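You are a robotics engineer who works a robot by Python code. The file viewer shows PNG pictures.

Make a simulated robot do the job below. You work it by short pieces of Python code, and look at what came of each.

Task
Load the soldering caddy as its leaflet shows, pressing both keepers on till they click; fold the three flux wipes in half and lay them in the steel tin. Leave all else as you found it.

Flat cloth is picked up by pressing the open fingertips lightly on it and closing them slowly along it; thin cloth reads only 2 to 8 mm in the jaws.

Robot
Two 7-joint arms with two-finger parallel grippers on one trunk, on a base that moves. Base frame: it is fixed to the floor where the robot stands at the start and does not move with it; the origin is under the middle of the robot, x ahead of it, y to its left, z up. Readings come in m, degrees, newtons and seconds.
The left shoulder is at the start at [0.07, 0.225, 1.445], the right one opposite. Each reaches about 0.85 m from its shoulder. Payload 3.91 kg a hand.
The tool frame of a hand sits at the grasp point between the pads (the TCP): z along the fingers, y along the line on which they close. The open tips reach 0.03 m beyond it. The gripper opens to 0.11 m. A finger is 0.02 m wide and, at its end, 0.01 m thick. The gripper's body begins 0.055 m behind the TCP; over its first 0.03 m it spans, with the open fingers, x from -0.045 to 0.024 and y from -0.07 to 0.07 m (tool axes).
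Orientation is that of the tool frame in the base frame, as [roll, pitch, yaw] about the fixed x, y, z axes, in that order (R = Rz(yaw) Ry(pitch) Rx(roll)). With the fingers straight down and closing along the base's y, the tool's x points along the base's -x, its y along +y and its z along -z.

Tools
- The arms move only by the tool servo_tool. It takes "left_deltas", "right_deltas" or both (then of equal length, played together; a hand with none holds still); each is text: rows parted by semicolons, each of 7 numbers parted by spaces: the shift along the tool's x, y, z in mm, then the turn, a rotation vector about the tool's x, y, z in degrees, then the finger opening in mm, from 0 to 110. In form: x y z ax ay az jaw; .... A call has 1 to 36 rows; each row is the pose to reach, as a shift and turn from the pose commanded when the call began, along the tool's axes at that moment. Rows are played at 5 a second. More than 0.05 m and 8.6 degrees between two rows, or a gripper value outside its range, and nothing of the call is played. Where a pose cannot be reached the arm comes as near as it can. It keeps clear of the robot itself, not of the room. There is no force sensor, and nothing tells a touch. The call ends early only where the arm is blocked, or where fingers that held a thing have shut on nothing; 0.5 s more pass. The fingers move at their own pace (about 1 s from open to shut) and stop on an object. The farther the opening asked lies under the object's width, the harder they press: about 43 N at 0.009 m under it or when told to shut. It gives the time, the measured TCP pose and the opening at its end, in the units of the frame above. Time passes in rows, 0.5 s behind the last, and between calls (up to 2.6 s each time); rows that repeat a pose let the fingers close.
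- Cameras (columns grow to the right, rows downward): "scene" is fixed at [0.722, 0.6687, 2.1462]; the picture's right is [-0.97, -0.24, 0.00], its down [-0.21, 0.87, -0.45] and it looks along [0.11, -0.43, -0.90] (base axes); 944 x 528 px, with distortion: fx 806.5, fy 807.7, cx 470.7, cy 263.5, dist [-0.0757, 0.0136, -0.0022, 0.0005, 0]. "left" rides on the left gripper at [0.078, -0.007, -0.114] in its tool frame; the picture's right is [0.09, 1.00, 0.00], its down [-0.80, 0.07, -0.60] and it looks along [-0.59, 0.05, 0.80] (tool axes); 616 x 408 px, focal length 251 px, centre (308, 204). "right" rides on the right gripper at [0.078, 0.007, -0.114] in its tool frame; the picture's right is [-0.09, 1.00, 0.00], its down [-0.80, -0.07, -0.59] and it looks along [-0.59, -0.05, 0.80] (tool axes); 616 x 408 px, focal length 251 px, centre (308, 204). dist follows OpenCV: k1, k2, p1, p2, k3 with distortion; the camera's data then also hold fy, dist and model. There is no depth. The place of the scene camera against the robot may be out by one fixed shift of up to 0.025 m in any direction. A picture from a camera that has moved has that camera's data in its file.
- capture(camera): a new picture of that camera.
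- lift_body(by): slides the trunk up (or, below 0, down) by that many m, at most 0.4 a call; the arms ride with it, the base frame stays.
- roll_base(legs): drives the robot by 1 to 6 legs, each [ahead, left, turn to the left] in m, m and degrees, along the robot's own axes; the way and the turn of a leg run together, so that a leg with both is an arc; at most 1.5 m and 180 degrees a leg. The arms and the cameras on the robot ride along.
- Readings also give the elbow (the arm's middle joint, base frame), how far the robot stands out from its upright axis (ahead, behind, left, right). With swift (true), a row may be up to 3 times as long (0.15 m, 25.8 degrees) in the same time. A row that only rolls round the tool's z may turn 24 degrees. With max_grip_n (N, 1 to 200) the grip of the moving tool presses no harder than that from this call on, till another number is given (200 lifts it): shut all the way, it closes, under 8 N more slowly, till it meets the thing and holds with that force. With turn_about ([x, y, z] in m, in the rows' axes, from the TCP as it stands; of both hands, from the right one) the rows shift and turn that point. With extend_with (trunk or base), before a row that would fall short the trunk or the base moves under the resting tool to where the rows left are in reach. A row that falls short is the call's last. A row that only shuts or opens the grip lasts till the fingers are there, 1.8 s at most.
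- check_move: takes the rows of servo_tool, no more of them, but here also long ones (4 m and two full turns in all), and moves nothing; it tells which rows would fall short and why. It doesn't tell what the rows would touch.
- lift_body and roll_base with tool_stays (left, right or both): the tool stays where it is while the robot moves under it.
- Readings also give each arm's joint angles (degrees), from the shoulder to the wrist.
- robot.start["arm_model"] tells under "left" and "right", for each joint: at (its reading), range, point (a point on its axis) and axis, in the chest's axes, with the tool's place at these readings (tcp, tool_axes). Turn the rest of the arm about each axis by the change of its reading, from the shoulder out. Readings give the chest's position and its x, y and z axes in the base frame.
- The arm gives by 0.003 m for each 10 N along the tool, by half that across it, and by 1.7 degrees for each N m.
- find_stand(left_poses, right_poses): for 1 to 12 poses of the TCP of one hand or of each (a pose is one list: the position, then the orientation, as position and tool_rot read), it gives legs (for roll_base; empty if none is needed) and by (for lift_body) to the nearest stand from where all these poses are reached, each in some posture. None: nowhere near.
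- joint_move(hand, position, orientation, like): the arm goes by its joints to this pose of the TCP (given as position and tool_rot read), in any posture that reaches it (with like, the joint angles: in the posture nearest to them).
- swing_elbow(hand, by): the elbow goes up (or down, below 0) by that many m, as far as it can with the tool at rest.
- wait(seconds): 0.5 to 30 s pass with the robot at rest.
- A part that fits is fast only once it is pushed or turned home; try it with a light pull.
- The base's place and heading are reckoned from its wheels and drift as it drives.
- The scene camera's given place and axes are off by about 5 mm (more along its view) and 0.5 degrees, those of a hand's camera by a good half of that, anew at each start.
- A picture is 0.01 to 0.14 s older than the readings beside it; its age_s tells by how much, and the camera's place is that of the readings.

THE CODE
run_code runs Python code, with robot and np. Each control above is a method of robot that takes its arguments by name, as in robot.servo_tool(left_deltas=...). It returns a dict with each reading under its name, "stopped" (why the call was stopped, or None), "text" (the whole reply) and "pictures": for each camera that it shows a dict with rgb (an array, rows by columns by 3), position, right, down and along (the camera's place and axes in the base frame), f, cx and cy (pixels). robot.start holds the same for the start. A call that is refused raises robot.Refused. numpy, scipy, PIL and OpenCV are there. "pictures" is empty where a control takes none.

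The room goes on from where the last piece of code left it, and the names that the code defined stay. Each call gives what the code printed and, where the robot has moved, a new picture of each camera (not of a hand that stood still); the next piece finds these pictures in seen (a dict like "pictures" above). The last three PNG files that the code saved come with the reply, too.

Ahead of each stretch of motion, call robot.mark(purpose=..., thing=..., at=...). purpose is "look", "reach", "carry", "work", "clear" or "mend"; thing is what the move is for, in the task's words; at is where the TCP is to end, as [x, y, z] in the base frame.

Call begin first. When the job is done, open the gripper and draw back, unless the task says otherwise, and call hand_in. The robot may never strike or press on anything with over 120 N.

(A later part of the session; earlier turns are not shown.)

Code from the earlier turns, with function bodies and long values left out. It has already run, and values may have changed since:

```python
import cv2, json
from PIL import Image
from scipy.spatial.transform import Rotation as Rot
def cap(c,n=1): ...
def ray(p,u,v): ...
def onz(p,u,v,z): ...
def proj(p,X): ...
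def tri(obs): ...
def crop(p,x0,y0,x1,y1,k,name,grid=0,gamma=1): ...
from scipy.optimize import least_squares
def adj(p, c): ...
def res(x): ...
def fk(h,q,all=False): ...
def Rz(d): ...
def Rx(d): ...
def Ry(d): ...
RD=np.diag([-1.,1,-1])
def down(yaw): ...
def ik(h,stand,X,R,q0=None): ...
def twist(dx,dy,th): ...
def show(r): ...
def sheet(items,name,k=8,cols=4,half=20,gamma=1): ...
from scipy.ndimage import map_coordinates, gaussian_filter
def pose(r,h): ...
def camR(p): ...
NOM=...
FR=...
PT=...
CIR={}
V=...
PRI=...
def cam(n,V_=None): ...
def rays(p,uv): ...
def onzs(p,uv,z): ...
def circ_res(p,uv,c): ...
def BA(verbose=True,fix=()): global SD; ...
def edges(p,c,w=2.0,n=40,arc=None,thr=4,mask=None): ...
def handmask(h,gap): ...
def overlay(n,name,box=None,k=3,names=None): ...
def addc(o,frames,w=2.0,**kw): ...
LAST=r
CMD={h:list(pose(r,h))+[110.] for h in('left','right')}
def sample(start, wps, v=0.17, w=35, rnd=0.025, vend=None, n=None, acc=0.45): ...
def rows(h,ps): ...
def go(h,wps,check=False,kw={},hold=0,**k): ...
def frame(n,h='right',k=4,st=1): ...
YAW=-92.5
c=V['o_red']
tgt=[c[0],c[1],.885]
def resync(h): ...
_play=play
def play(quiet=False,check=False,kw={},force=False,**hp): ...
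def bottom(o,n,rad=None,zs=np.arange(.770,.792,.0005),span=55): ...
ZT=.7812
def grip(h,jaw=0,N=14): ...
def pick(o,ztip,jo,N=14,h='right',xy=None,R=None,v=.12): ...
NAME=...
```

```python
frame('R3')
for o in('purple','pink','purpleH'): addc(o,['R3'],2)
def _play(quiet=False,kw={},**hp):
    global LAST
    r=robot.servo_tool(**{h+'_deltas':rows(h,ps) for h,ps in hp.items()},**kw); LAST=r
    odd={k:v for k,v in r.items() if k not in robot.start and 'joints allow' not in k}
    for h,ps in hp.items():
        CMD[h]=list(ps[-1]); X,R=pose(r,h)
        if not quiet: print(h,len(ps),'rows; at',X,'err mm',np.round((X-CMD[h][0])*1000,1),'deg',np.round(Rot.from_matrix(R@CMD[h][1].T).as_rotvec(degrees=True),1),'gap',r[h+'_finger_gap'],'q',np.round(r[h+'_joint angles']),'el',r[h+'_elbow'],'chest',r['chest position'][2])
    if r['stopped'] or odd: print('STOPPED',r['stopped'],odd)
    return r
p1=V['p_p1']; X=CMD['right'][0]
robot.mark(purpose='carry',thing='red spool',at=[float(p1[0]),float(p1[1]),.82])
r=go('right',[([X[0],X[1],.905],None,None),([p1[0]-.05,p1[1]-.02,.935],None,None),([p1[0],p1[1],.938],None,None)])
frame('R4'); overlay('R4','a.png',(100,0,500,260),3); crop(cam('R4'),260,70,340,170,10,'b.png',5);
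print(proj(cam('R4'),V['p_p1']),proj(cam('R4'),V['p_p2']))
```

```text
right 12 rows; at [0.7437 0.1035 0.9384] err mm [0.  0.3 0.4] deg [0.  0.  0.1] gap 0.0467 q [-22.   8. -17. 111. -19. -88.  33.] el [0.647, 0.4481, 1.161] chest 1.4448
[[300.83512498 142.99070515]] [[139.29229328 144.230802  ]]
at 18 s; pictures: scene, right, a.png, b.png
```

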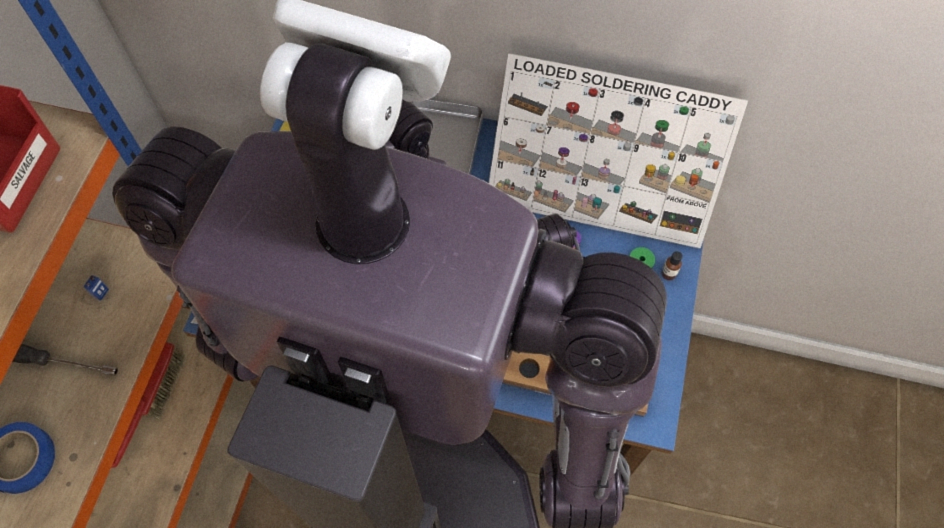

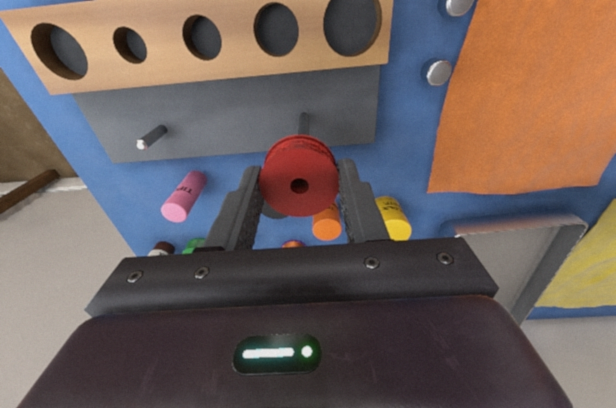

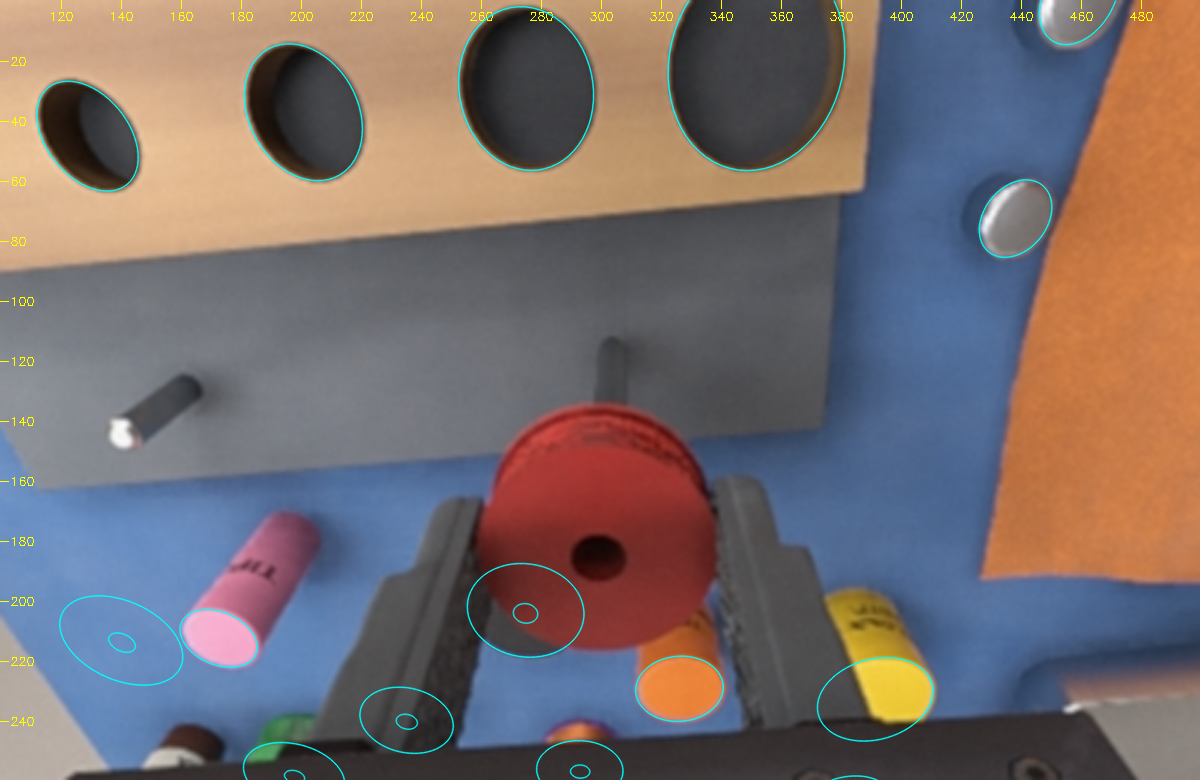

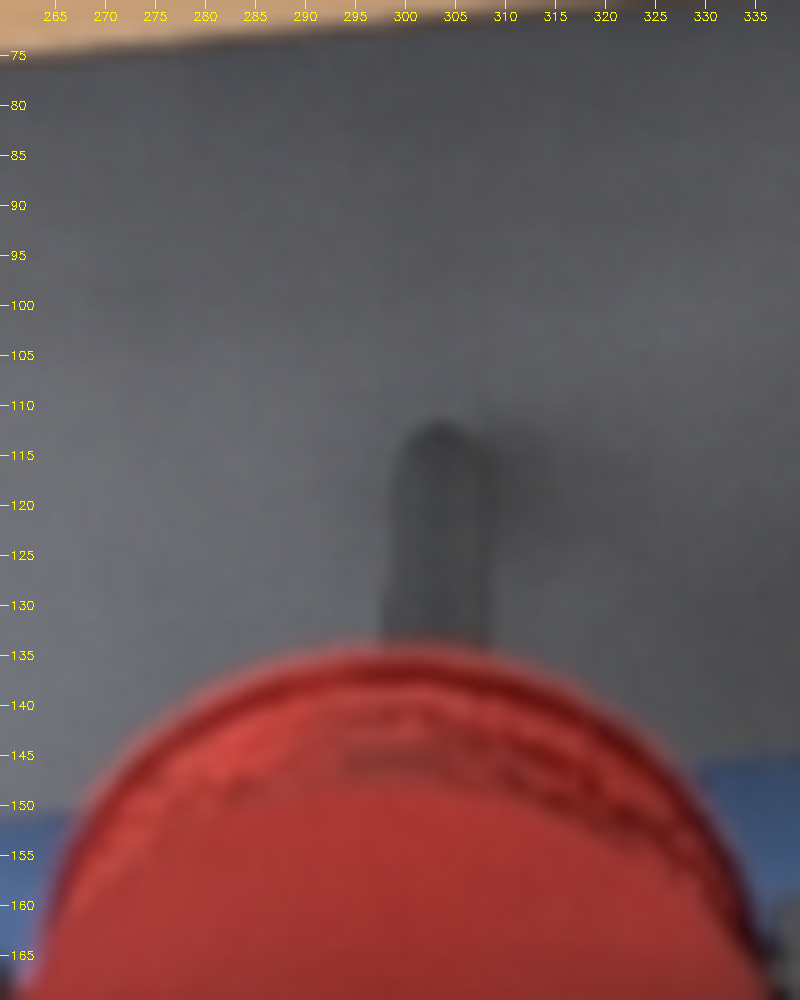

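```python
import inspect
SIL={}
def sil_edges(p,c,z0,z1,w=2.5,n=12,thr=2):
    d=c[:2]-p['position'][:2]; D=np.linalg.norm(d); d/=D; nn=np.array([-d[1],d[0]]); out=[]; im=p['f32']
    al=np.arcsin(c[2]/D)
    for sg in(-1,1):
        xy=c[:2]+c[2]*(sg*np.cos(al)*nn-np.sin(al)*d)
        uv=proj(p,[[*xy,z] for z in np.linspace(z0,z1,n)]); t=uv[-1]-uv[0]; t/=np.linalg.norm(t); b=np.array([t[1],-t[0]]); s=np.arange(-w-.75,w+.76,.25)
        for a in uv:
            pr=0
            for o in(-1.5,-.75,0,.75,1.5):
                q=a+o*t+s[:,None]*b; pr=pr+np.stack([map_coordinates(im[:,:,k],[q[:,1],q[:,0]],order=1) for k in range(3)],1)/5
            g=np.linalg.norm(pr[4:]-pr[:-4],axis=1); ss=s[2:-2]; i=g.argmax()
            if i in(0,len(g)-1) or g[i]<thr: continue
            lo=max(i-4,0);hi=min(i+5,len(g)); ww=np.clip(g[lo:hi]-.7*g[i],0,None); out.append(a+b*(ww@ss[lo:hi])/ww.sum())
    return np.array(out).reshape(-1,2)
def sil_res(p,uv,c):
    d=rays(p,uv); e=c[:2]-p['position'][:2]; h=np.linalg.norm(d[:,:2],axis=1)
    dist=np.abs(d[:,0]*e[1]-d[:,1]*e[0])/h
    return (dist-c[2])*p['f']/(np.linalg.norm(e)/h)
def fit_sil(o,c0,obs):
    f=lambda c:np.concatenate([sil_res(cam(n),uv,c) for n,uv in obs.items()])
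    s=least_squares(f,c0,loss='soft_l1',f_scale=.3,x_scale=.001)
    print(o,np.round(s.x*1000,2),{n:(len(uv),round(float(np.sqrt(np.mean(sil_res(cam(n),uv,s.x)**2))),2)) for n,uv in obs.items()}); return s.x
for o in('h1','h2','h3','h4','h5','k1','k2','pink','orange'): addc(o,['R4'],2)
PT['plate2']['R4']=(373.5,142); PT['w3']['R4']=(387.3,62.7); PT['O2']['R4']=(426.5,192)
BA()
c1=np.r_[V['p_p1'][:2],.0047]; c2=np.r_[V['p_p2'][:2],.0047]
for it in range(2):
    o1={'R4':sil_edges(cam('R4'),c1,.793,.835),'L1':sil_edges(cam('L1'),c1,.795,.845),'S0':sil_edges(cam('S0'),c1,.795,.835,w=1.5)}
    o2={'R4':sil_edges(cam('R4'),c2,.793,.82),'R1':sil_edges(cam('R1'),c2,.793,.82),'S0':sil_edges(cam('S0'),c2,.79,.81,w=1.5,n=5)}
    c1=fit_sil('p1',c1,o1); c2=fit_sil('p2',c2,o2)
print(V['p_p1'],V['p_p2'])
def toolcam(n):
    f=FR[n]; q=adj(NOM[f['cam']],V['c_'+f['cam']]); M=RD
    q={**q,**{k:M@q[k] for k in('position','right','down','along')}}; q['f32']=f['p']['f32']; q['rgb']=f['p']['rgb']; return q   # frame: x ahead, y left, z up, origin TCP
def fitc(p,c,w=2.5,n=40,arc=None,mask=None,free=(0,1,3),thr=4):
    c=np.array(c,float)
    for it in range(2):
        e=edges(p,c,w,n,arc,thr=thr,mask=mask)
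        def f(x):
            cc=c.copy(); cc[list(free)]=x; return circ_res(p,e,cc)
        s=least_squares(f,c[list(free)],loss='soft_l1',f_scale=.3,x_scale=.001); c[list(free)]=s.x; w=min(w,2)
    return c,len(e),round(float(np.sqrt(np.mean(s.fun**2))),2)
for n in('R3','R4'):
    q=toolcam(n); z=.7976-.8144
    print(fitc(q,[0,0,z,.0054]),fitc(q,[0,0,z,.024],arc=(-50,50),free=(0,1)),fitc(q,[0,0,z-.016,.024],arc=(130,230),free=(0,1)))
print(V['n_R4']*1000, FR['R4']['tool'][0], FR['R4']['p']['position'])
```

```text
big ('p', 'plate1', 'S0') [0.9 2.7]
big ('p', 'w2', 'R0') [0.1 2.3]
c_left [-2.7  0.3  1.1 -4.3  5.3  2.6] +- [0.3 0.6 0.9 2.1 1.5 1.2]
c_right [ 4.3 -3.1  0.3  3.2  5.4 -0.4] +- [0.3 0.6 0.9 1.9 1.4 1.1]
c_scene [-2.7 -7.6 19.   5.7 -4.3 -2.2] +- [4.  3.9 2.5 2.6 2.5 2.6]
st0 [-22.3  -2.7 -42.6] +- [1.4 1.3 2.8]
fing [ 9.1 -9.1 55.3 29.7] +- [0.4 0.4 0.3 0.6]
scr [ 22.7  25.   45.5 -63.3] +- [0.9 0.4 0.7 1. ]
o_red [522.8  10.8 797.5  24.2] +- [0.5 0.8 1.  0.1]
o_black [695.8   4.1 797.2  24. ] +- [0.4 0.7 0.9 0.1]
o_green [563.  -79.2 797.8  24. ] +- [0.5 0.8 1.  0.1]
o_white [626.5 -53.7 793.5  21.6] +- [0.4 0.8 1.  0.1]
o_purple [701.6 -97.8 793.8  21.4] +- [0.5 0.8 1.  0.1]
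o_pink [602.9  42.  847.3  12.5] +- [0.4 0.7 0.9 0.1]
o_orange [755.6 -23.1 823.6  17.6] +- [0.4 0.8 1.  0.1]
o_yellow [832.6 -35.8 827.4  22.6] +- [0.5 0.8 1.1 0.2]
o_teal [ 826.2 -105.1  822.6   20. ] +- [0.6 1.2 1.7 0.2]
o_bot [507.9 -69.2 848.7   9.2] +- [1.2 3.4 5.9 0.2]
o_h5 [553.6 185.8 807.6  20.1] +- [0.5 0.7 1.  0.1]
o_h4 [613.4 183.2 807.6  12.6] +- [0.5 0.7 1.1 0.1]
o_h3 [673.3 180.7 807.6  15.2] +- [0.5 0.7 1.1 0.1]
o_h2 [733.1 178.1 807.8  17.7] +- [0.4 0.7 1.3 0.1]
o_h1 [792.9 175.6 808.   22.7] +- [0.5 0.8 1.5 0.1]
o_k1 [871.9 128.2 795.3  10.6] +- [0.6 0.8 1.3 0.1]
o_k2 [879.3 179.  793.3   9.9] +- [0.7 0.8 1.4 0.2]
o_redH [522.8  10.9 797.7   5.2] +- [ 1.6  7.3 18.2  0.5]
o_blackH [695.7   4.1 797.9   5. ] +- [0.4 0.7 1.  0.1]
o_whiteH [626.6 -53.7 793.8   4.9] +- [0.5 0.8 1.  0.1]
o_greenH [562.9 -79.4 797.7   4.8] +- [0.5 0.9 1.1 0.2]
o_purpleH [701.7 -98.  794.    4.8] +- [0.5 0.9 1.  0.2]
p1 [744.93 103.06   4.84] {'R4': (24, 0.49), 'L1': (24, 0.11), 'S0': (24, 0.09)}
p2 [595.61 109.35   4.72] {'R4': (24, 0.04), 'R1': (24, 0.27), 'S0': (10, 0.29)}
p1 [744.95 103.05   4.85] {'R4': (24, 0.45), 'L1': (24, 0.12), 'S0': (24, 0.08)}
p2 [595.53 109.32   4.73] {'R4': (24, 0.04), 'R1': (24, 0.27), 'S0': (10, 0.25)}
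[0.74387377 0.10319885 0.85709046] [0.59531439 0.11010866 0.83093928]
(array([ 0.00011378, -0.00034421, -0.0168    ,  0.00545995]), 40, 0.05) (array([ 0.00041403, -0.00017014, -0.0168    ,  0.024     ]), 40, 0.1) (array([-1.39621200e-03, -7.84865374e-05, -3.28000000e-02,  2.40000000e-02]), 40, 0.26)
(array([ 5.42896689e-05, -3.34391426e-04, -1.68000000e-02,  5.48003847e-03]), 40, 0.06) (array([-6.54913375e-05, -6.18912581e-04, -1.68000000e-02,  2.40000000e-02]), 36, 0.47) (array([-0.00092339, -0.00014693, -0.0328    ,  0.024     ]), 36, 0.18)
[-0.26895789  0.01149773  0.00584039 -0.10908101 -0.56763924 -0.33629937] [0.7437 0.1035 0.9384] [0.7542 0.1806 1.0508]
at 18 s; pictures: none, as the robot has not moved
```

```python
POST={'p1':c1[:2].copy(),'p2':c2[:2].copy()}
def localize(n,objs=('h1','h2','h3','h4','h5'),w=2.5):
    # refine one frame's pose on known rims
    V['n_'+n]=np.zeros(6); PRI['n_'+n]=(np.zeros(6),np.r_[[.0006]*3,[.0015]*3])
    for it in range(2):
        E={o:edges(cam(n),V['o_'+o],w,mask=FR[n].get('mask')) for o in objs}; E={o:e for o,e in E.items() if len(e)>=10}
        def f(x):
            V['n_'+n]=x; p=cam(n)
            return np.concatenate([circ_res(p,e,V['o_'+o])/.5 for o,e in E.items()]+[x/np.r_[[.001]*3,[.0015]*3]])
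        s=least_squares(f,V['n_'+n].copy(),loss='soft_l1',x_scale=.001); V['n_'+n]=s.x; w=2
    print(n,'pose corr',np.round(s.x*1000,2),{o:(len(e),round(float(np.sqrt(np.mean(circ_res(cam(n),e,V['o_'+o])**2))),2)) for o,e in E.items()})
def held(n,dz,rad,**k):
    X=FR[n]['tool'][0]; return fitc(cam(n),[X[0],X[1],X[2]+dz,rad],**k)
DZ=.7976-.8144
b=held('R4',DZ,.0054); d=POST['p1']-b[0][:2]; print(b,d*1000)
X=CMD['right'][0]
r=go('right',[([X[0]+d[0],X[1]+d[1],.915],None,None),([X[0]+d[0],X[1]+d[1],.8585+.033+.002],None,None)],v=.1,acc=.3,rnd=.01)
frame('R5'); localize('R5',('h1','h2','h3','h4','h5','k1'))
b=held('R5',DZ,.0054); d=POST['p1']-b[0][:2]; print(b,d*1000)
print(fit_sil('p1',c1,{'R5':sil_edges(cam('R5'),c1,.792,.815),'L1':o1['L1']}))
crop(cam('R5'),230,70,370,230,6,'b.png',10);
```

```text
(array([0.74354133, 0.10343034, 0.9216    , 0.00543851]), 40, 0.06) [ 1.41254218 -0.37762842]
right 4 rows; at [0.7445 0.1031 0.8936] err mm [-0.6  0.2  0.1] deg [ 0.1 -0.   0.1] gap 0.0467 q [-19.  10. -20. 103. -17. -81.  35.] el [0.633, 0.436, 1.159] chest 1.4448
R5 pose corr [-0.13  0.27  0.   -0.3  -0.95  0.01] {'h1': (26, 0.14), 'h2': (33, 0.15), 'h3': (40, 0.12), 'h4': (40, 0.21), 'h5': (21, 0.18), 'k1': (40, 0.69)}
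(array([0.74434632, 0.10290384, 0.8768    , 0.00544515]), 40, 0.05) [0.60755012 0.14887805]
p1 [743.92 103.07   4.59] {'R5': (24, 1.37), 'L1': (24, 0.2)}
[0.74392134 0.10306742 0.00459489]
at 19 s; pictures: scene, right, b.png
```

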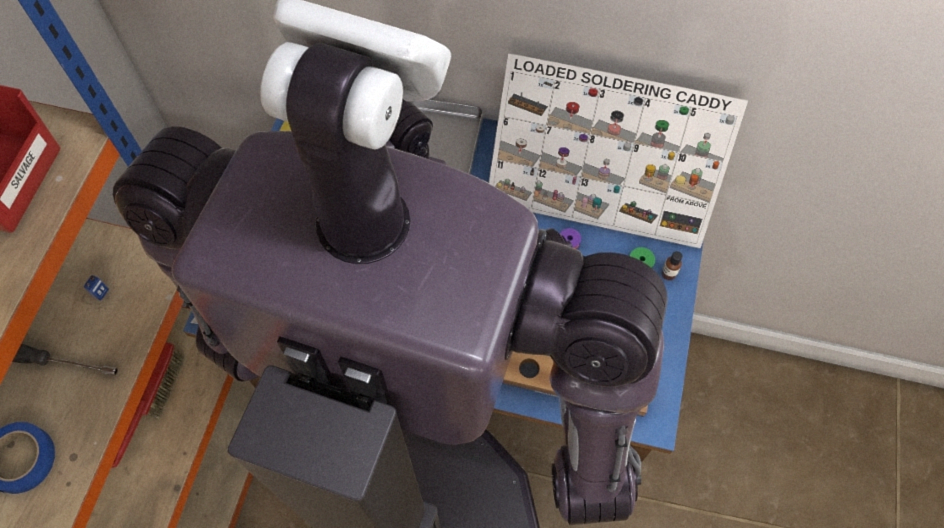

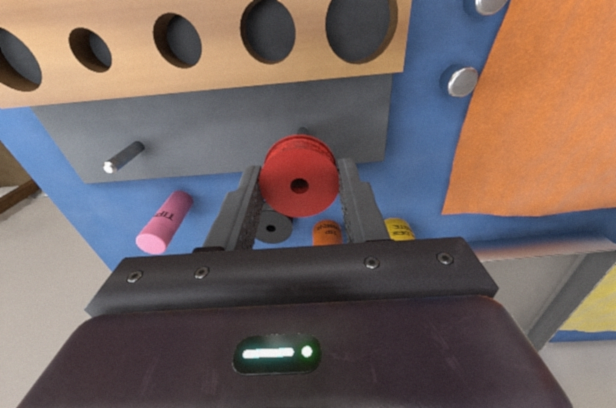

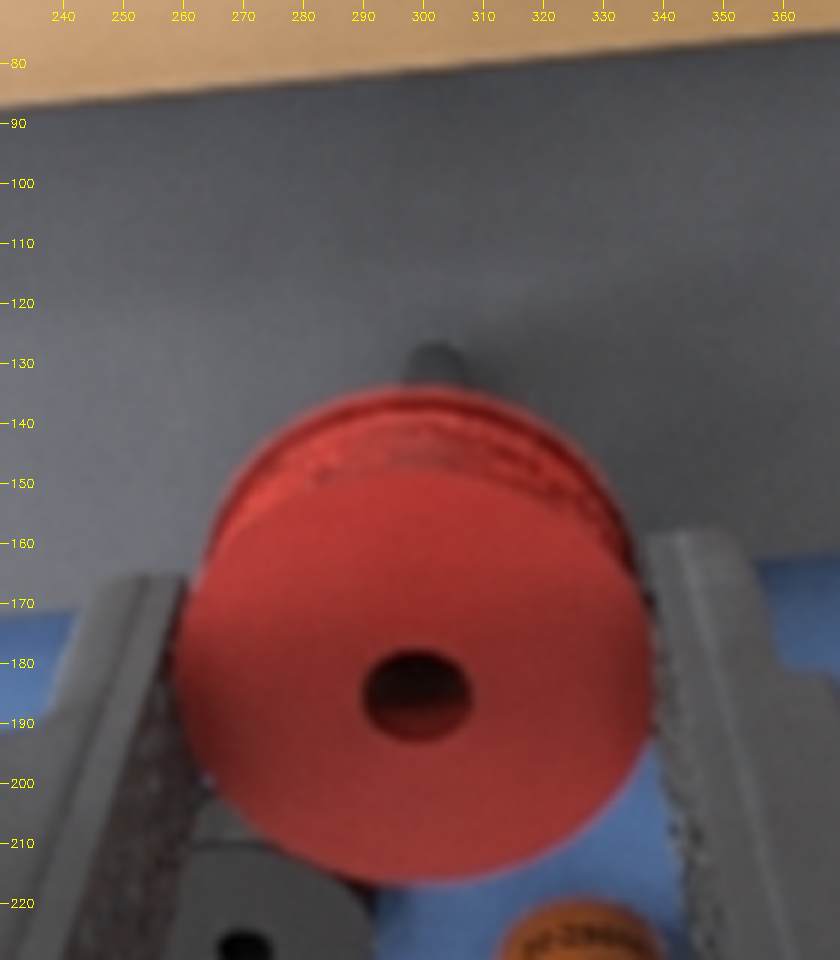

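```python
def inhand(n,dz,rad,**k):
    return fitc(toolcam(n),[0,0,dz,rad],**k)
X=CMD['right'][0]+[.0005,.0001,0]
r=go('right',[([X[0],X[1],X[2]-.002],None,None),([X[0],X[1],.880],None,None)],v=.03,acc=.3,rnd=.001)
frame('G',k=2); a=inhand('G',DZ,.024,arc=(-50,50),free=(0,1)); a0=inhand('R5',DZ,.024,arc=(-50,50),free=(0,1)); print(a,a0)
crop(cam('G'),230,70,370,230,6,'a.png',10)
if np.linalg.norm(a[0][:2]-a0[0][:2])<.001:
    r=go('right',[([X[0],X[1],.8144+.005+.0008],None,None)],v=.07,acc=.25)
    frame('G',k=2); print(inhand('G',DZ,.024,arc=(-50,50),free=(0,1))); crop(cam('G'),230,90,370,250,6,'b.png',10)
```

```text
right 3 rows; at [0.7457 0.1028 0.8801] err mm [ 0.1 -0.2  0.1] deg [0.  0.  0.1] gap 0.0467 q [-18.  11. -22. 100. -16. -79.  35.] el [0.629, 0.432, 1.158] chest 1.4448
(array([ 6.72370922e-05, -8.42426494e-04, -1.68000000e-02,  2.40000000e-02]), 40, 0.3) (array([ 2.62886249e-05, -7.14071008e-04, -1.68000000e-02,  2.40000000e-02]), 40, 0.33)
right 6 rows; at [0.7451 0.1029 0.824 ] err mm [-0.5 -0.1  3.8] deg [0.  0.1 0.1] gap 0.0467 q [-13.  13. -26.  88. -16. -70.  38.] el [0.619, 0.408, 1.154] chest 1.4451
(array([ 0.00037502, -0.00029332, -0.0168    ,  0.024     ]), 31, 0.29)
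at 22 s; pictures: scene, right, a.png, b.png
```

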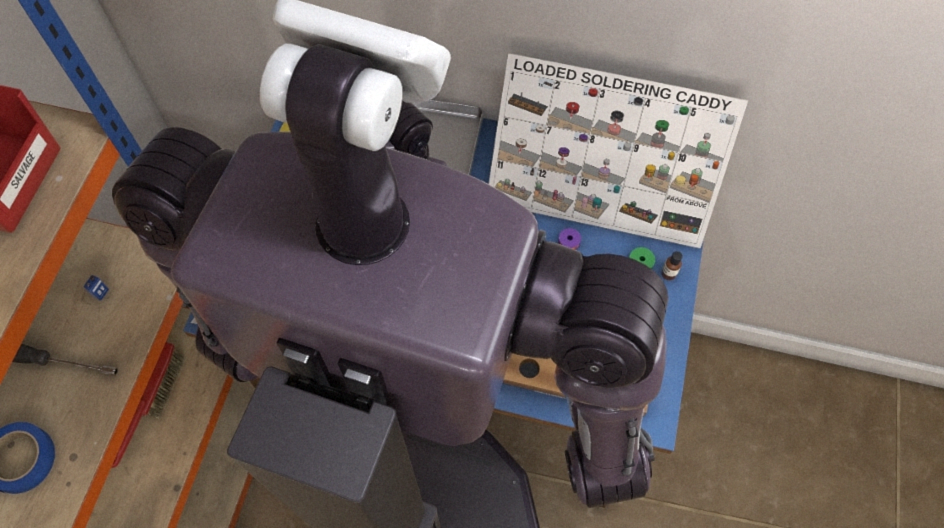

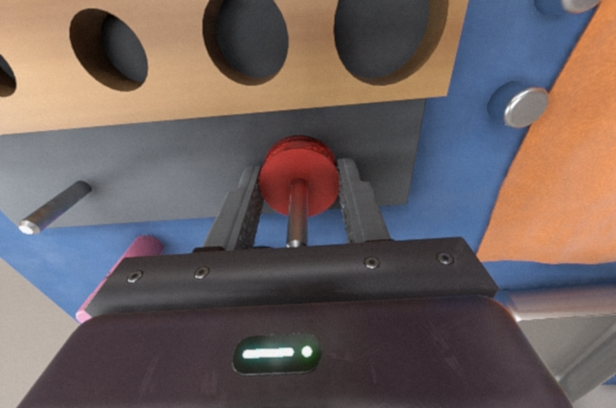

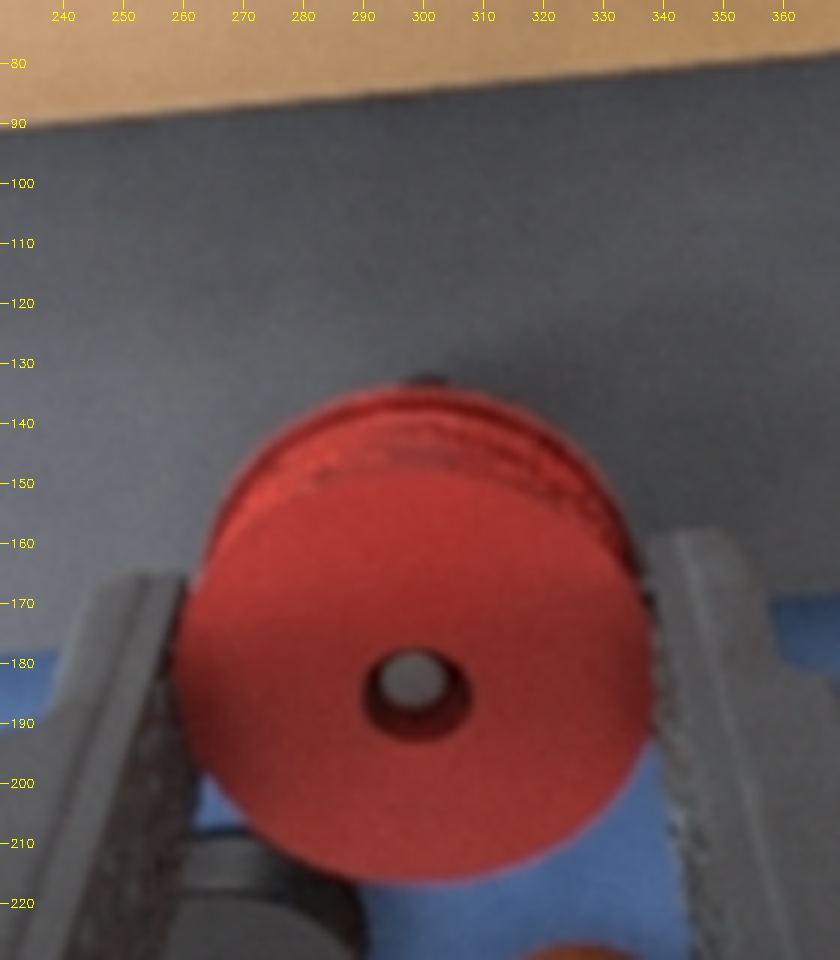

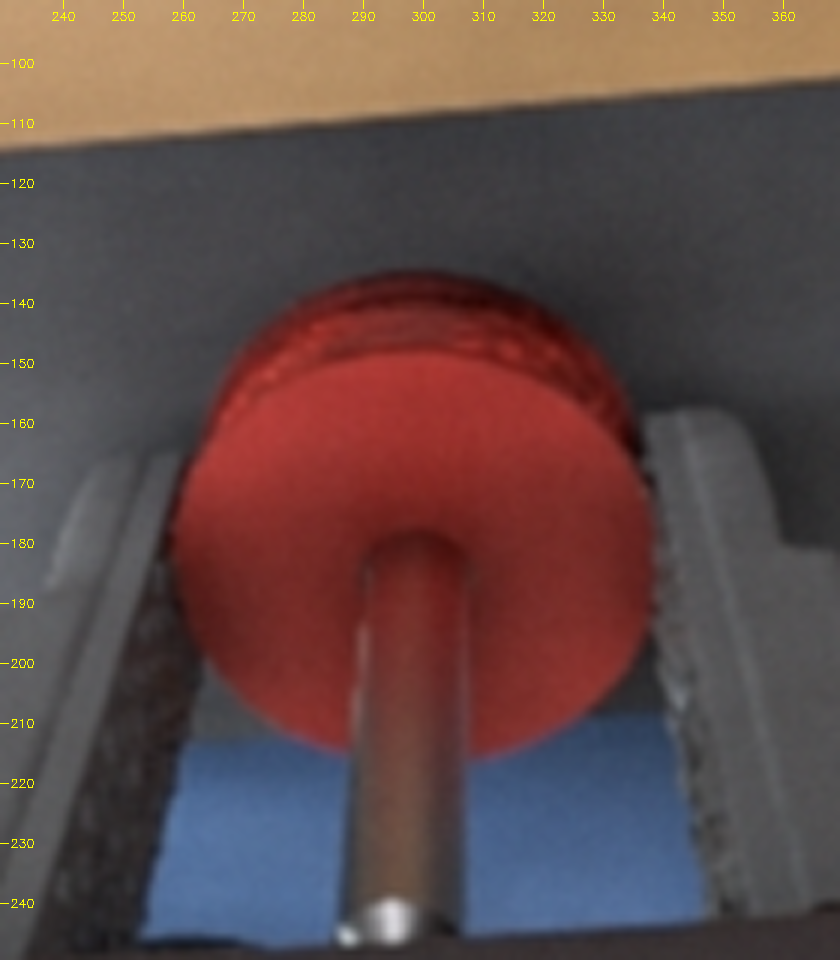

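```python
frame('R6'); localize('R6',('h1','h2','h3','k1'))
def floorz(o,n,zs=np.arange(.780,.797,.0005),span=35):
    p=cam(n); c=V['o_'+o]; a=np.degrees(np.arctan2(*(c[:2]-p['position'][:2])[::-1])); best=[]
    for z in zs:
        t=np.radians(np.linspace(a-span,a+span,30)); f=lambda r_:proj(p,np.stack([c[0]+r_*np.cos(t),c[1]+r_*np.sin(t),0*t+z],1))
        g=lambda q:np.stack([map_coordinates(p['f32'][:,:,k],[q[:,1],q[:,0]],order=1) for k in range(3)],1)
        best.append(np.linalg.norm((g(f(c[3]-.0005))-g(f(c[3]+.0005))).mean(0)))
    return round(zs[np.argmax(best)],4)
for o,n in[('h5','R4'),('h4','R4'),('h3','R4'),('h4','R5'),('h3','R6'),('h5','R1')]: print(o,n,floorz(o,n))
p=cam('R6'); a=crop(p,0,130,200,260,6,'a.png',10,gamma=.7)
for z,col in((.7862,(255,0,0)),(.791,(0,255,0))):
    t=np.linspace(0,6.3,40); uv=(proj(p,np.stack([c2[0]+.0048*np.cos(t),c2[1]+.0048*np.sin(t),0*t+z],1))-[0,130]+.5)*6
    cv2.polylines(a,[uv.astype(np.int32)],True,col,1)
Image.fromarray(a).save('a.png')
crop(p,340,60,580,240,5,'b.png',10,gamma=.7);
print(held('R6',DZ,.024,arc=(-140,-40),free=(0,1)))
```

```text
R6 pose corr [-0.75  0.08 -0.11 -1.48  2.75  1.91] {'h1': (24, 0.37), 'h2': (29, 0.3), 'h3': (40, 0.34), 'k1': (40, 0.59)}
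h5 R4 0.7885
h4 R4 0.789
h3 R4 0.789
h4 R5 0.7885
h3 R6 0.788
h5 R1 0.7895
(array([0.74481714, 0.10244185, 0.8072    , 0.024     ]), 31, 0.26)
at 22 s; pictures: a.png, b.png
```

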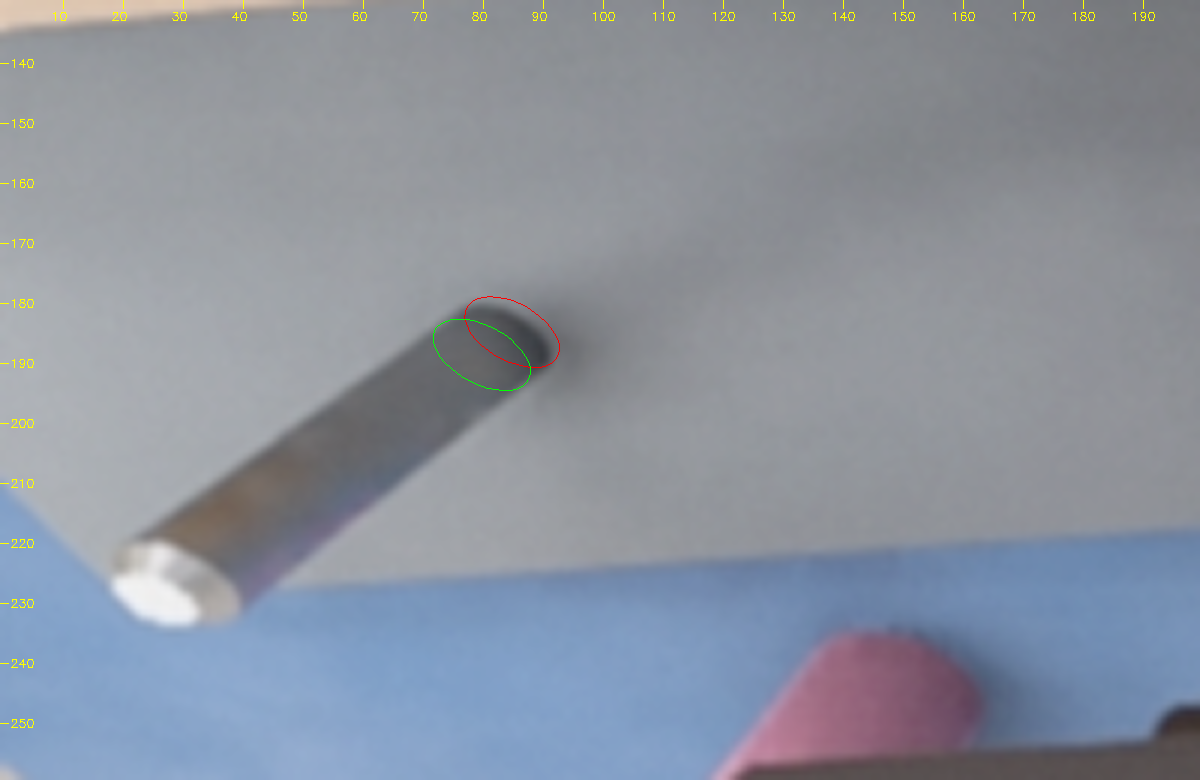

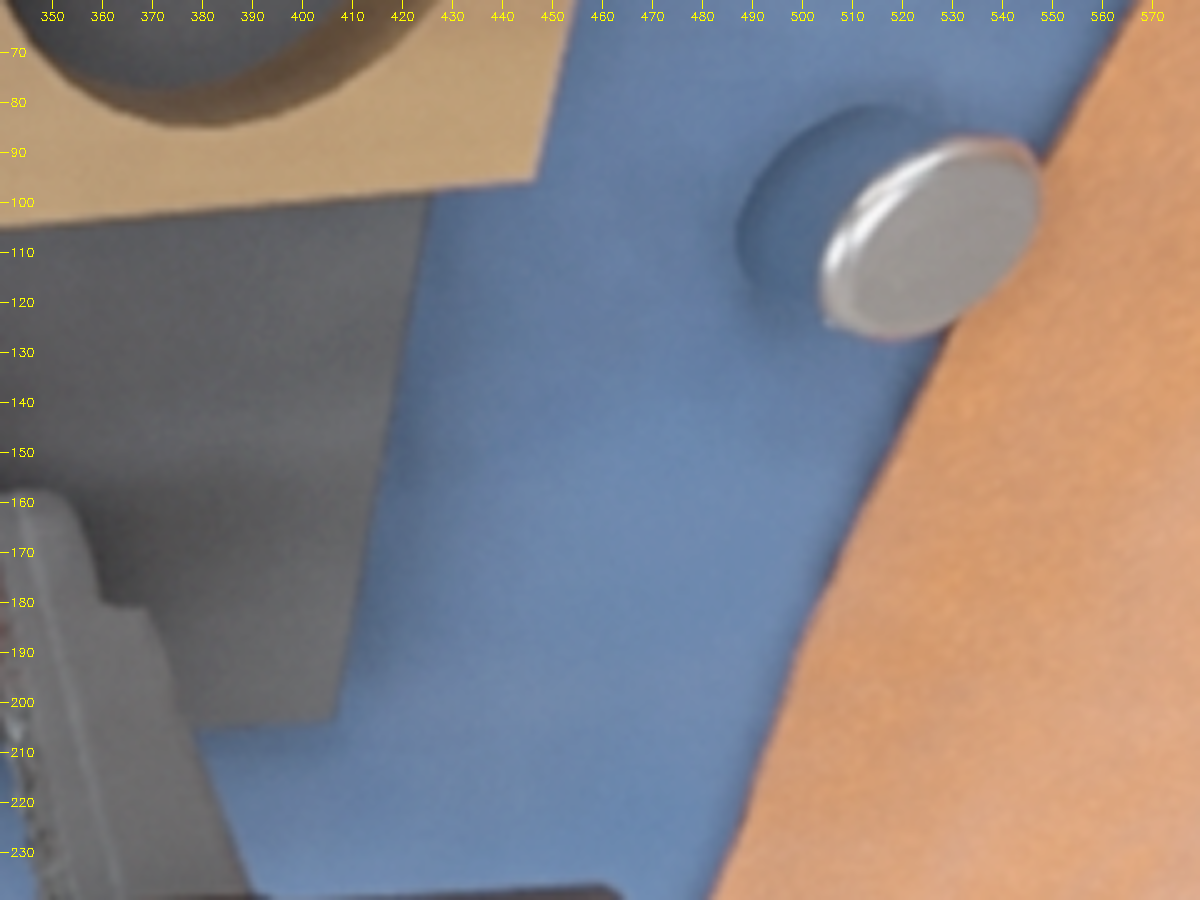

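```python
ZT=.7803; ZP=.7890
OB={o:V['o_'+o].copy() for o in('black','green','white','purple','pink','orange','yellow','teal','k1','k2')}; OB['bot']=np.array([.5079,-.0692,.85,.0150])
def clear(xy,ztip,yaw,jaw,skip=()):
    out=[]; R=Rz(yaw)[:2,:2]
    for o,c in OB.items():
        if o in skip: continue
        q=R.T@(c[:2]-xy); best=9
        for zlo,t,w in((0,.011,.01),(.02,.018,.013)):
            if c[2]<ztip+zlo: continue
            for sg in(-1,1):
                dx=max(abs(q[0])-w,0); y=sg*q[1]; dy=max(jaw/2000-y,y-jaw/2000-t,0); best=min(best,np.hypot(dx,dy)-c[3])
        out.append((round(best*1000,1),o))
    return sorted(out)[:2]
for y in(-92.5,-80,-70,-60): print(y,clear(OB['black'][:2],ZT+.004,y,60,['black']))
def release_to(o,nxt,jo,jn,yaw,zh,zup,via=(),h='right',rel=None):
    X=CMD[h][0].copy(); Xm=pose(LAST,h)[0]; X[2]=max(X[2],Xm[2]) if rel is None else rel
    c=V['o_'+nxt]
    robot.mark(purpose='clear',thing=NAME[o],at=[float(X[0]),float(X[1]),zup])
    play(**{h:[(X,CMD[h][1],jo)]},quiet=True) if False else None
    ps=[(X,CMD[h][1],jo),(X,CMD[h][1],jo)]
    return ps
def letgo(o,jo,h='right'):
    X=CMD[h][0].copy(); X[2]=max(X[2],pose(LAST,h)[0][2]-.0003)
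    robot.mark(purpose='clear',thing=NAME[o],at=[float(a) for a in X])
    ps=[(X,CMD[h][1],CMD[h][2])] if X[2]-CMD[h][0][2]>.0012 else []
    X=ps[0][0] if ps else CMD[h][0]
    return play(**{h:ps+[(X,CMD[h][1],jo)]})
def hover(o,yaw,jo,zup,zh,h='right',via=(),xy=None):
    c=V['o_'+o][:2] if xy is None else xy; X=CMD[h][0]
    robot.mark(purpose='reach',thing=NAME[o],at=[float(c[0]),float(c[1]),zh])
    return go(h,[([X[0],X[1],zup],None,None)]+list(via)+[([c[0],c[1],max(zup,zh)],down(yaw),jo)]+([([c[0],c[1],zh],None,None)] if zh<zup else []),rnd=.02)
letgo('red',62)
r=hover('black',-70,60,.91,.875)
frame('R7'); localize('R7',('orange','yellow','white','purple','pink'))
print(fitc(cam('R7'),V['o_blackH']),fitc(cam('R7'),V['o_black'],mask=FR['R7']['mask']),V['o_black'])
overlay('R7','a.png',k=2)
```

```text
-92.5 [(np.float64(-0.2), 'orange'), (np.float64(35.3), 'white')]
-80 [(np.float64(7.4), 'orange'), (np.float64(29.5), 'white')]
-70 [(np.float64(15.4), 'orange'), (np.float64(26.9), 'white')]
-60 [(np.float64(22.9), 'orange'), (np.float64(26.6), 'white')]
right 2 rows; at [0.7458 0.1032 0.8232] err mm [ 0.2  0.2 -0.5] deg [0.  0.1 0.1] gap 0.0618 q [-13.  13. -26.  88. -15. -70.  39.] el [0.618, 0.409, 1.154] chest 1.4447
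right 9 rows; at [0.6954 0.0041 0.8753] err mm [-0.4  0.   0.3] deg [-0.3 -0.1  0.2] gap 0.0618 q [ -2.   6. -11.  84. -32. -79.  16.] el [0.64, 0.345, 1.146] chest 1.4448
R7 pose corr [-0.3   0.33 -0.79  1.94 -1.24  0.52] {'yellow': (14, 0.23), 'white': (20, 0.25), 'purple': (28, 0.5), 'pink': (39, 0.36)}
(array([0.69584045, 0.0041816 , 0.797895  , 0.00535918]), 40, 0.08) (array([0.69599654, 0.00407865, 0.79723489, 0.02413613]), 36, 0.32) [0.69577205 0.0040697  0.79723489 0.02403696]
at 25 s; pictures: scene, right, a.png
```

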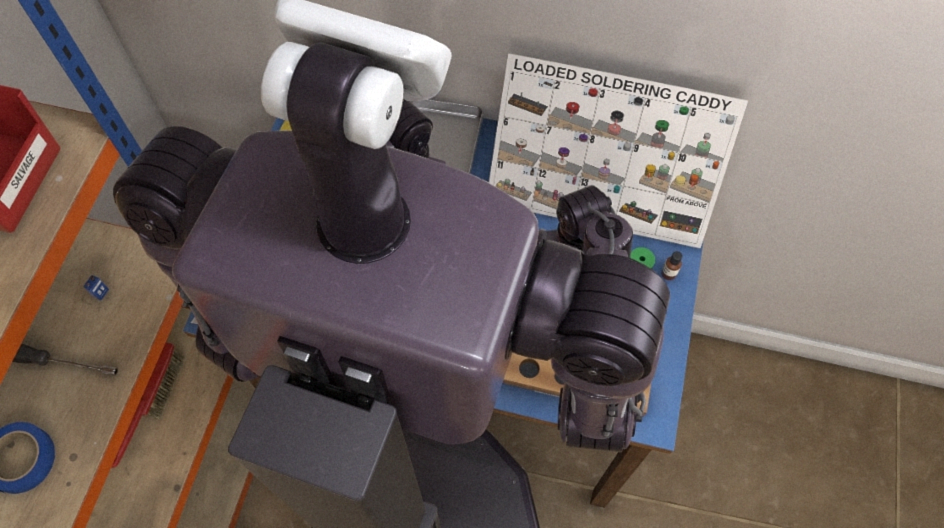

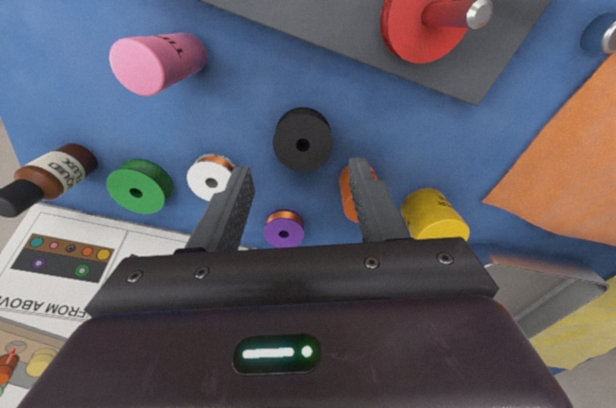

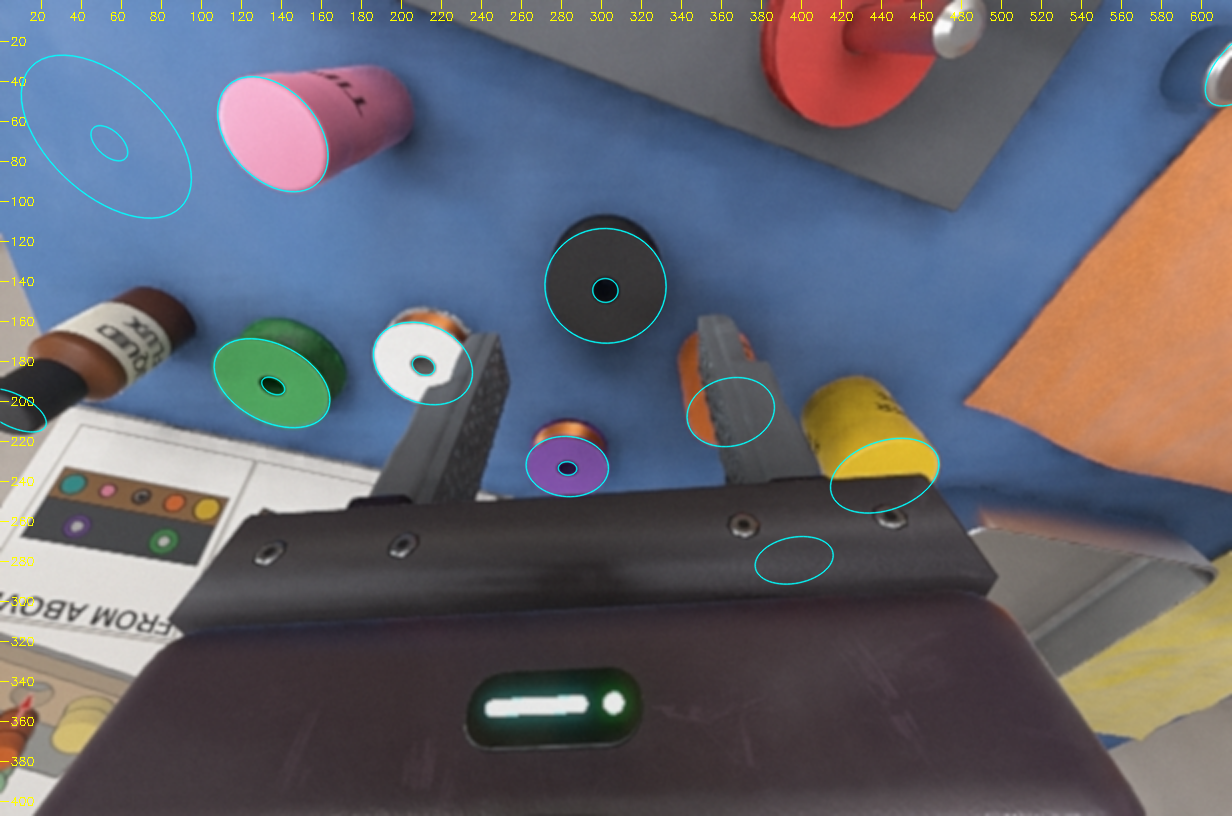

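```python
r=pick('black',ZT+.0037,62); zg=r['right_position'][2]; OB.pop('black')
assert .043<r['right_finger_gap']<.049
DZ=.7976-zg
def to_post(o,post,ztip,zseat,bore=.0054,zup=.91,xy=None,objs=('h1','h2','h3','h4','h5'),yaw=YAW,via=()):
    global ih
    frame('G',k=2); ih=inhand('G',DZ,bore); print('in hand',ih)
    t=POST[post]+BIAS[post]-(Rz(yaw)@np.r_[ih[0][:2],0])[:2]; X=CMD['right'][0]
    robot.mark(purpose='carry',thing=NAME[o],at=[float(t[0]),float(t[1]),zseat])
    go('right',[([X[0],X[1],zup],None,None)]+list(via)+[([t[0],t[1],zup],down(yaw),None),([t[0],t[1],ztip+(zg-ZT)+.003],None,None)],rnd=.015,acc=.35)
    frame('H'); localize('H',objs); b=held('H',DZ,bore); d=POST[post]-b[0][:2]; print('bore',b,'off mm',d*1000,'inhand',inhand('H',DZ,bore)); return d
BIAS={'p1':np.array([.0002,0]),'p2':np.zeros(2)}
d=to_post('black','p1',.8585,.842)
crop(cam('H'),230,70,370,230,6,'a.png',10,gamma=.6);
```

```text
right 6 rows; at [0.6958 0.0044 0.8146] err mm [0.  0.3 0.6] deg [ 0.2 -0.2  0.1] gap 0.0467 q [  3.   9. -18.  70. -26. -68.  15.] el [0.627, 0.323, 1.149] chest 1.4448
in hand (array([ 0.00116113, -0.00032722, -0.017     ,  0.00545341]), 40, 0.08)
right 9 rows; at [0.7451 0.1043 0.8961] err mm [-0.4  0.1  0.3] deg [-0.  -0.3 -0. ] gap 0.0467 q [-20.  10. -20. 104. -19. -81.  37.] el [0.633, 0.438, 1.159] chest 1.4448
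H pose corr [-0.13  0.19  0.03 -0.09 -1.06 -0.17] {'h1': (27, 0.14), 'h2': (35, 0.13), 'h3': (40, 0.13), 'h4': (40, 0.18), 'h5': (22, 0.21)}
bore (array([0.7449398, 0.1030456, 0.8791   , 0.0054482]), 40, 0.09) off mm [0.01406715 0.00711433] inhand (array([ 0.00115056, -0.00031969, -0.017     ,  0.00548628]), 40, 0.08)
at 30 s; pictures: scene, right, a.png
```

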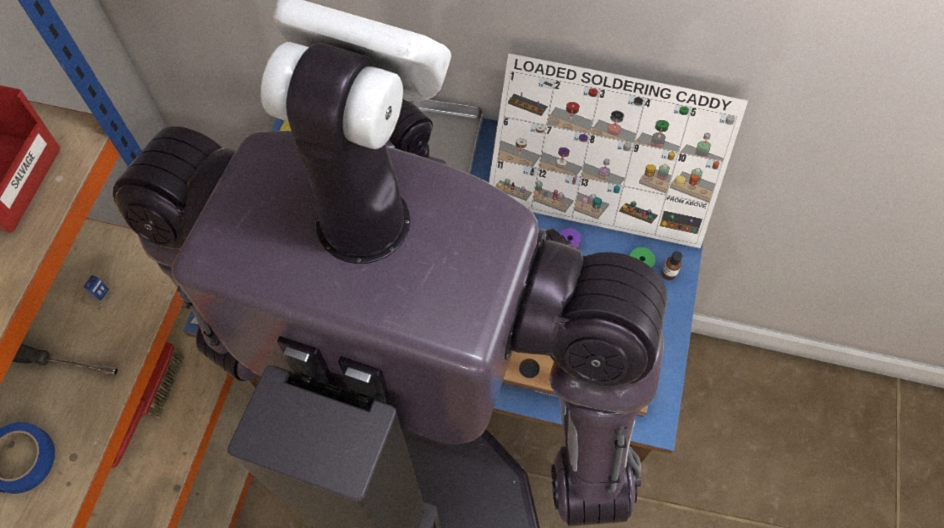

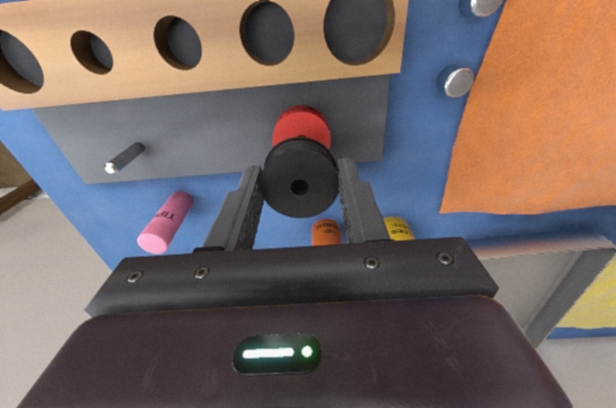

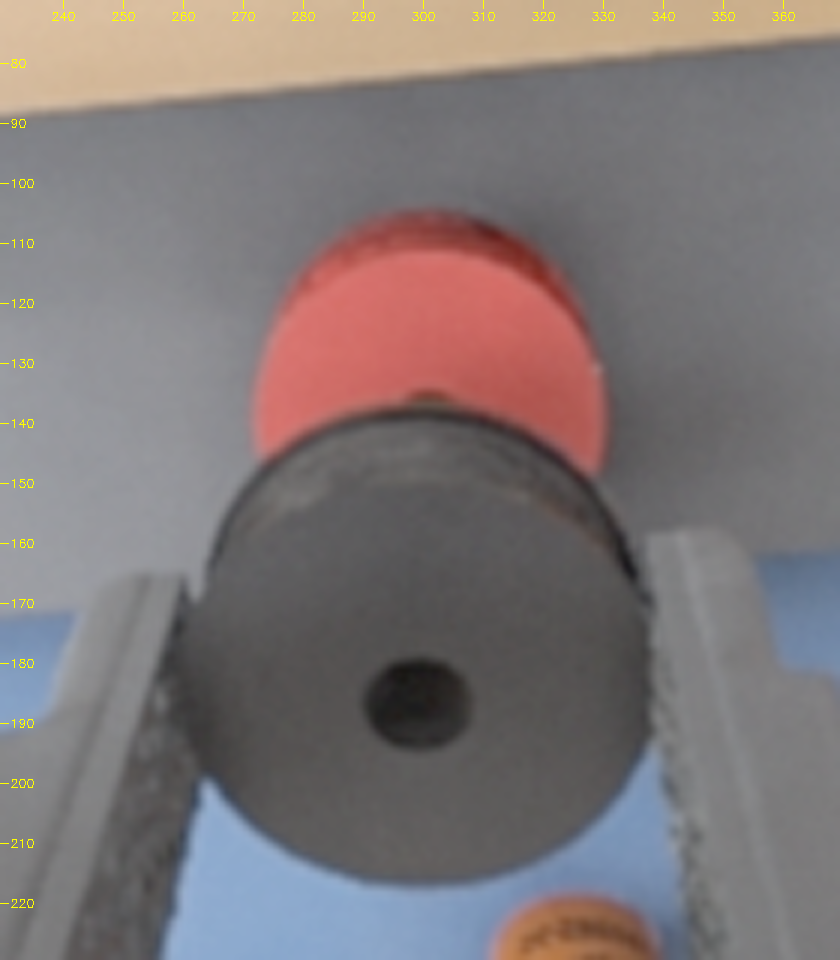

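```python
def thread(d,zseat):
    X=CMD['right'][0].copy()
    if np.linalg.norm(d)>.0003: X[:2]+=d
    z=X[2]; zs=[z-.001,z-.004,z-.008]; n=int(np.ceil((z-.008-zseat)/.011))+1
    u=np.arange(1,n+1)/n; zs+=list(z-.008-(z-.008-zseat)*np.sin(u*np.pi/2)**1.3)
    return play(right=[(np.array([X[0],X[1],a]),CMD['right'][1],CMD['right'][2]) for a in zs])
r=thread(d,.8412)
frame('G',k=2); print(inhand('G',DZ,.024,arc=(-50,50),free=(0,1))); crop(cam('G'),230,90,370,250,6,'a.png',10,gamma=.6)
for y in(-170,-160,-150,-140,-40,-30,-20,-10,0): print(y,clear(OB['green'][:2],ZT+.004,y,60,['green']))
```

```text
right 9 rows; at [0.7453 0.1045 0.8442] err mm [-0.2  0.3  3. ] deg [-0.1 -0.3  0.1] gap 0.0467 q [-15.  13. -24.  93. -19. -72.  40.] el [0.618, 0.417, 1.157] chest 1.4456
(array([ 0.00110494, -0.00038632, -0.017     ,  0.024     ]), 38, 1.04)
-170 [(np.float64(25.9), 'bot'), (np.float64(37.6), 'white')]
-160 [(np.float64(20.4), 'bot'), (np.float64(43.1), 'white')]
-150 [(np.float64(14.7), 'bot'), (np.float64(39.6), 'white')]
-140 [(np.float64(7.8), 'bot'), (np.float64(34.1), 'white')]
-40 [(np.float64(7.9), 'white'), (np.float64(20.7), 'bot')]
-30 [(np.float64(13.1), 'white'), (np.float64(26.3), 'bot')]
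-20 [(np.float64(19.7), 'white'), (np.float64(32.0), 'bot')]
-10 [(np.float64(26.5), 'white'), (np.float64(37.3), 'bot')]
0 [(np.float64(31.6), 'bot'), (np.float64(32.1), 'white')]
at 32 s; pictures: scene, right, a.png
```

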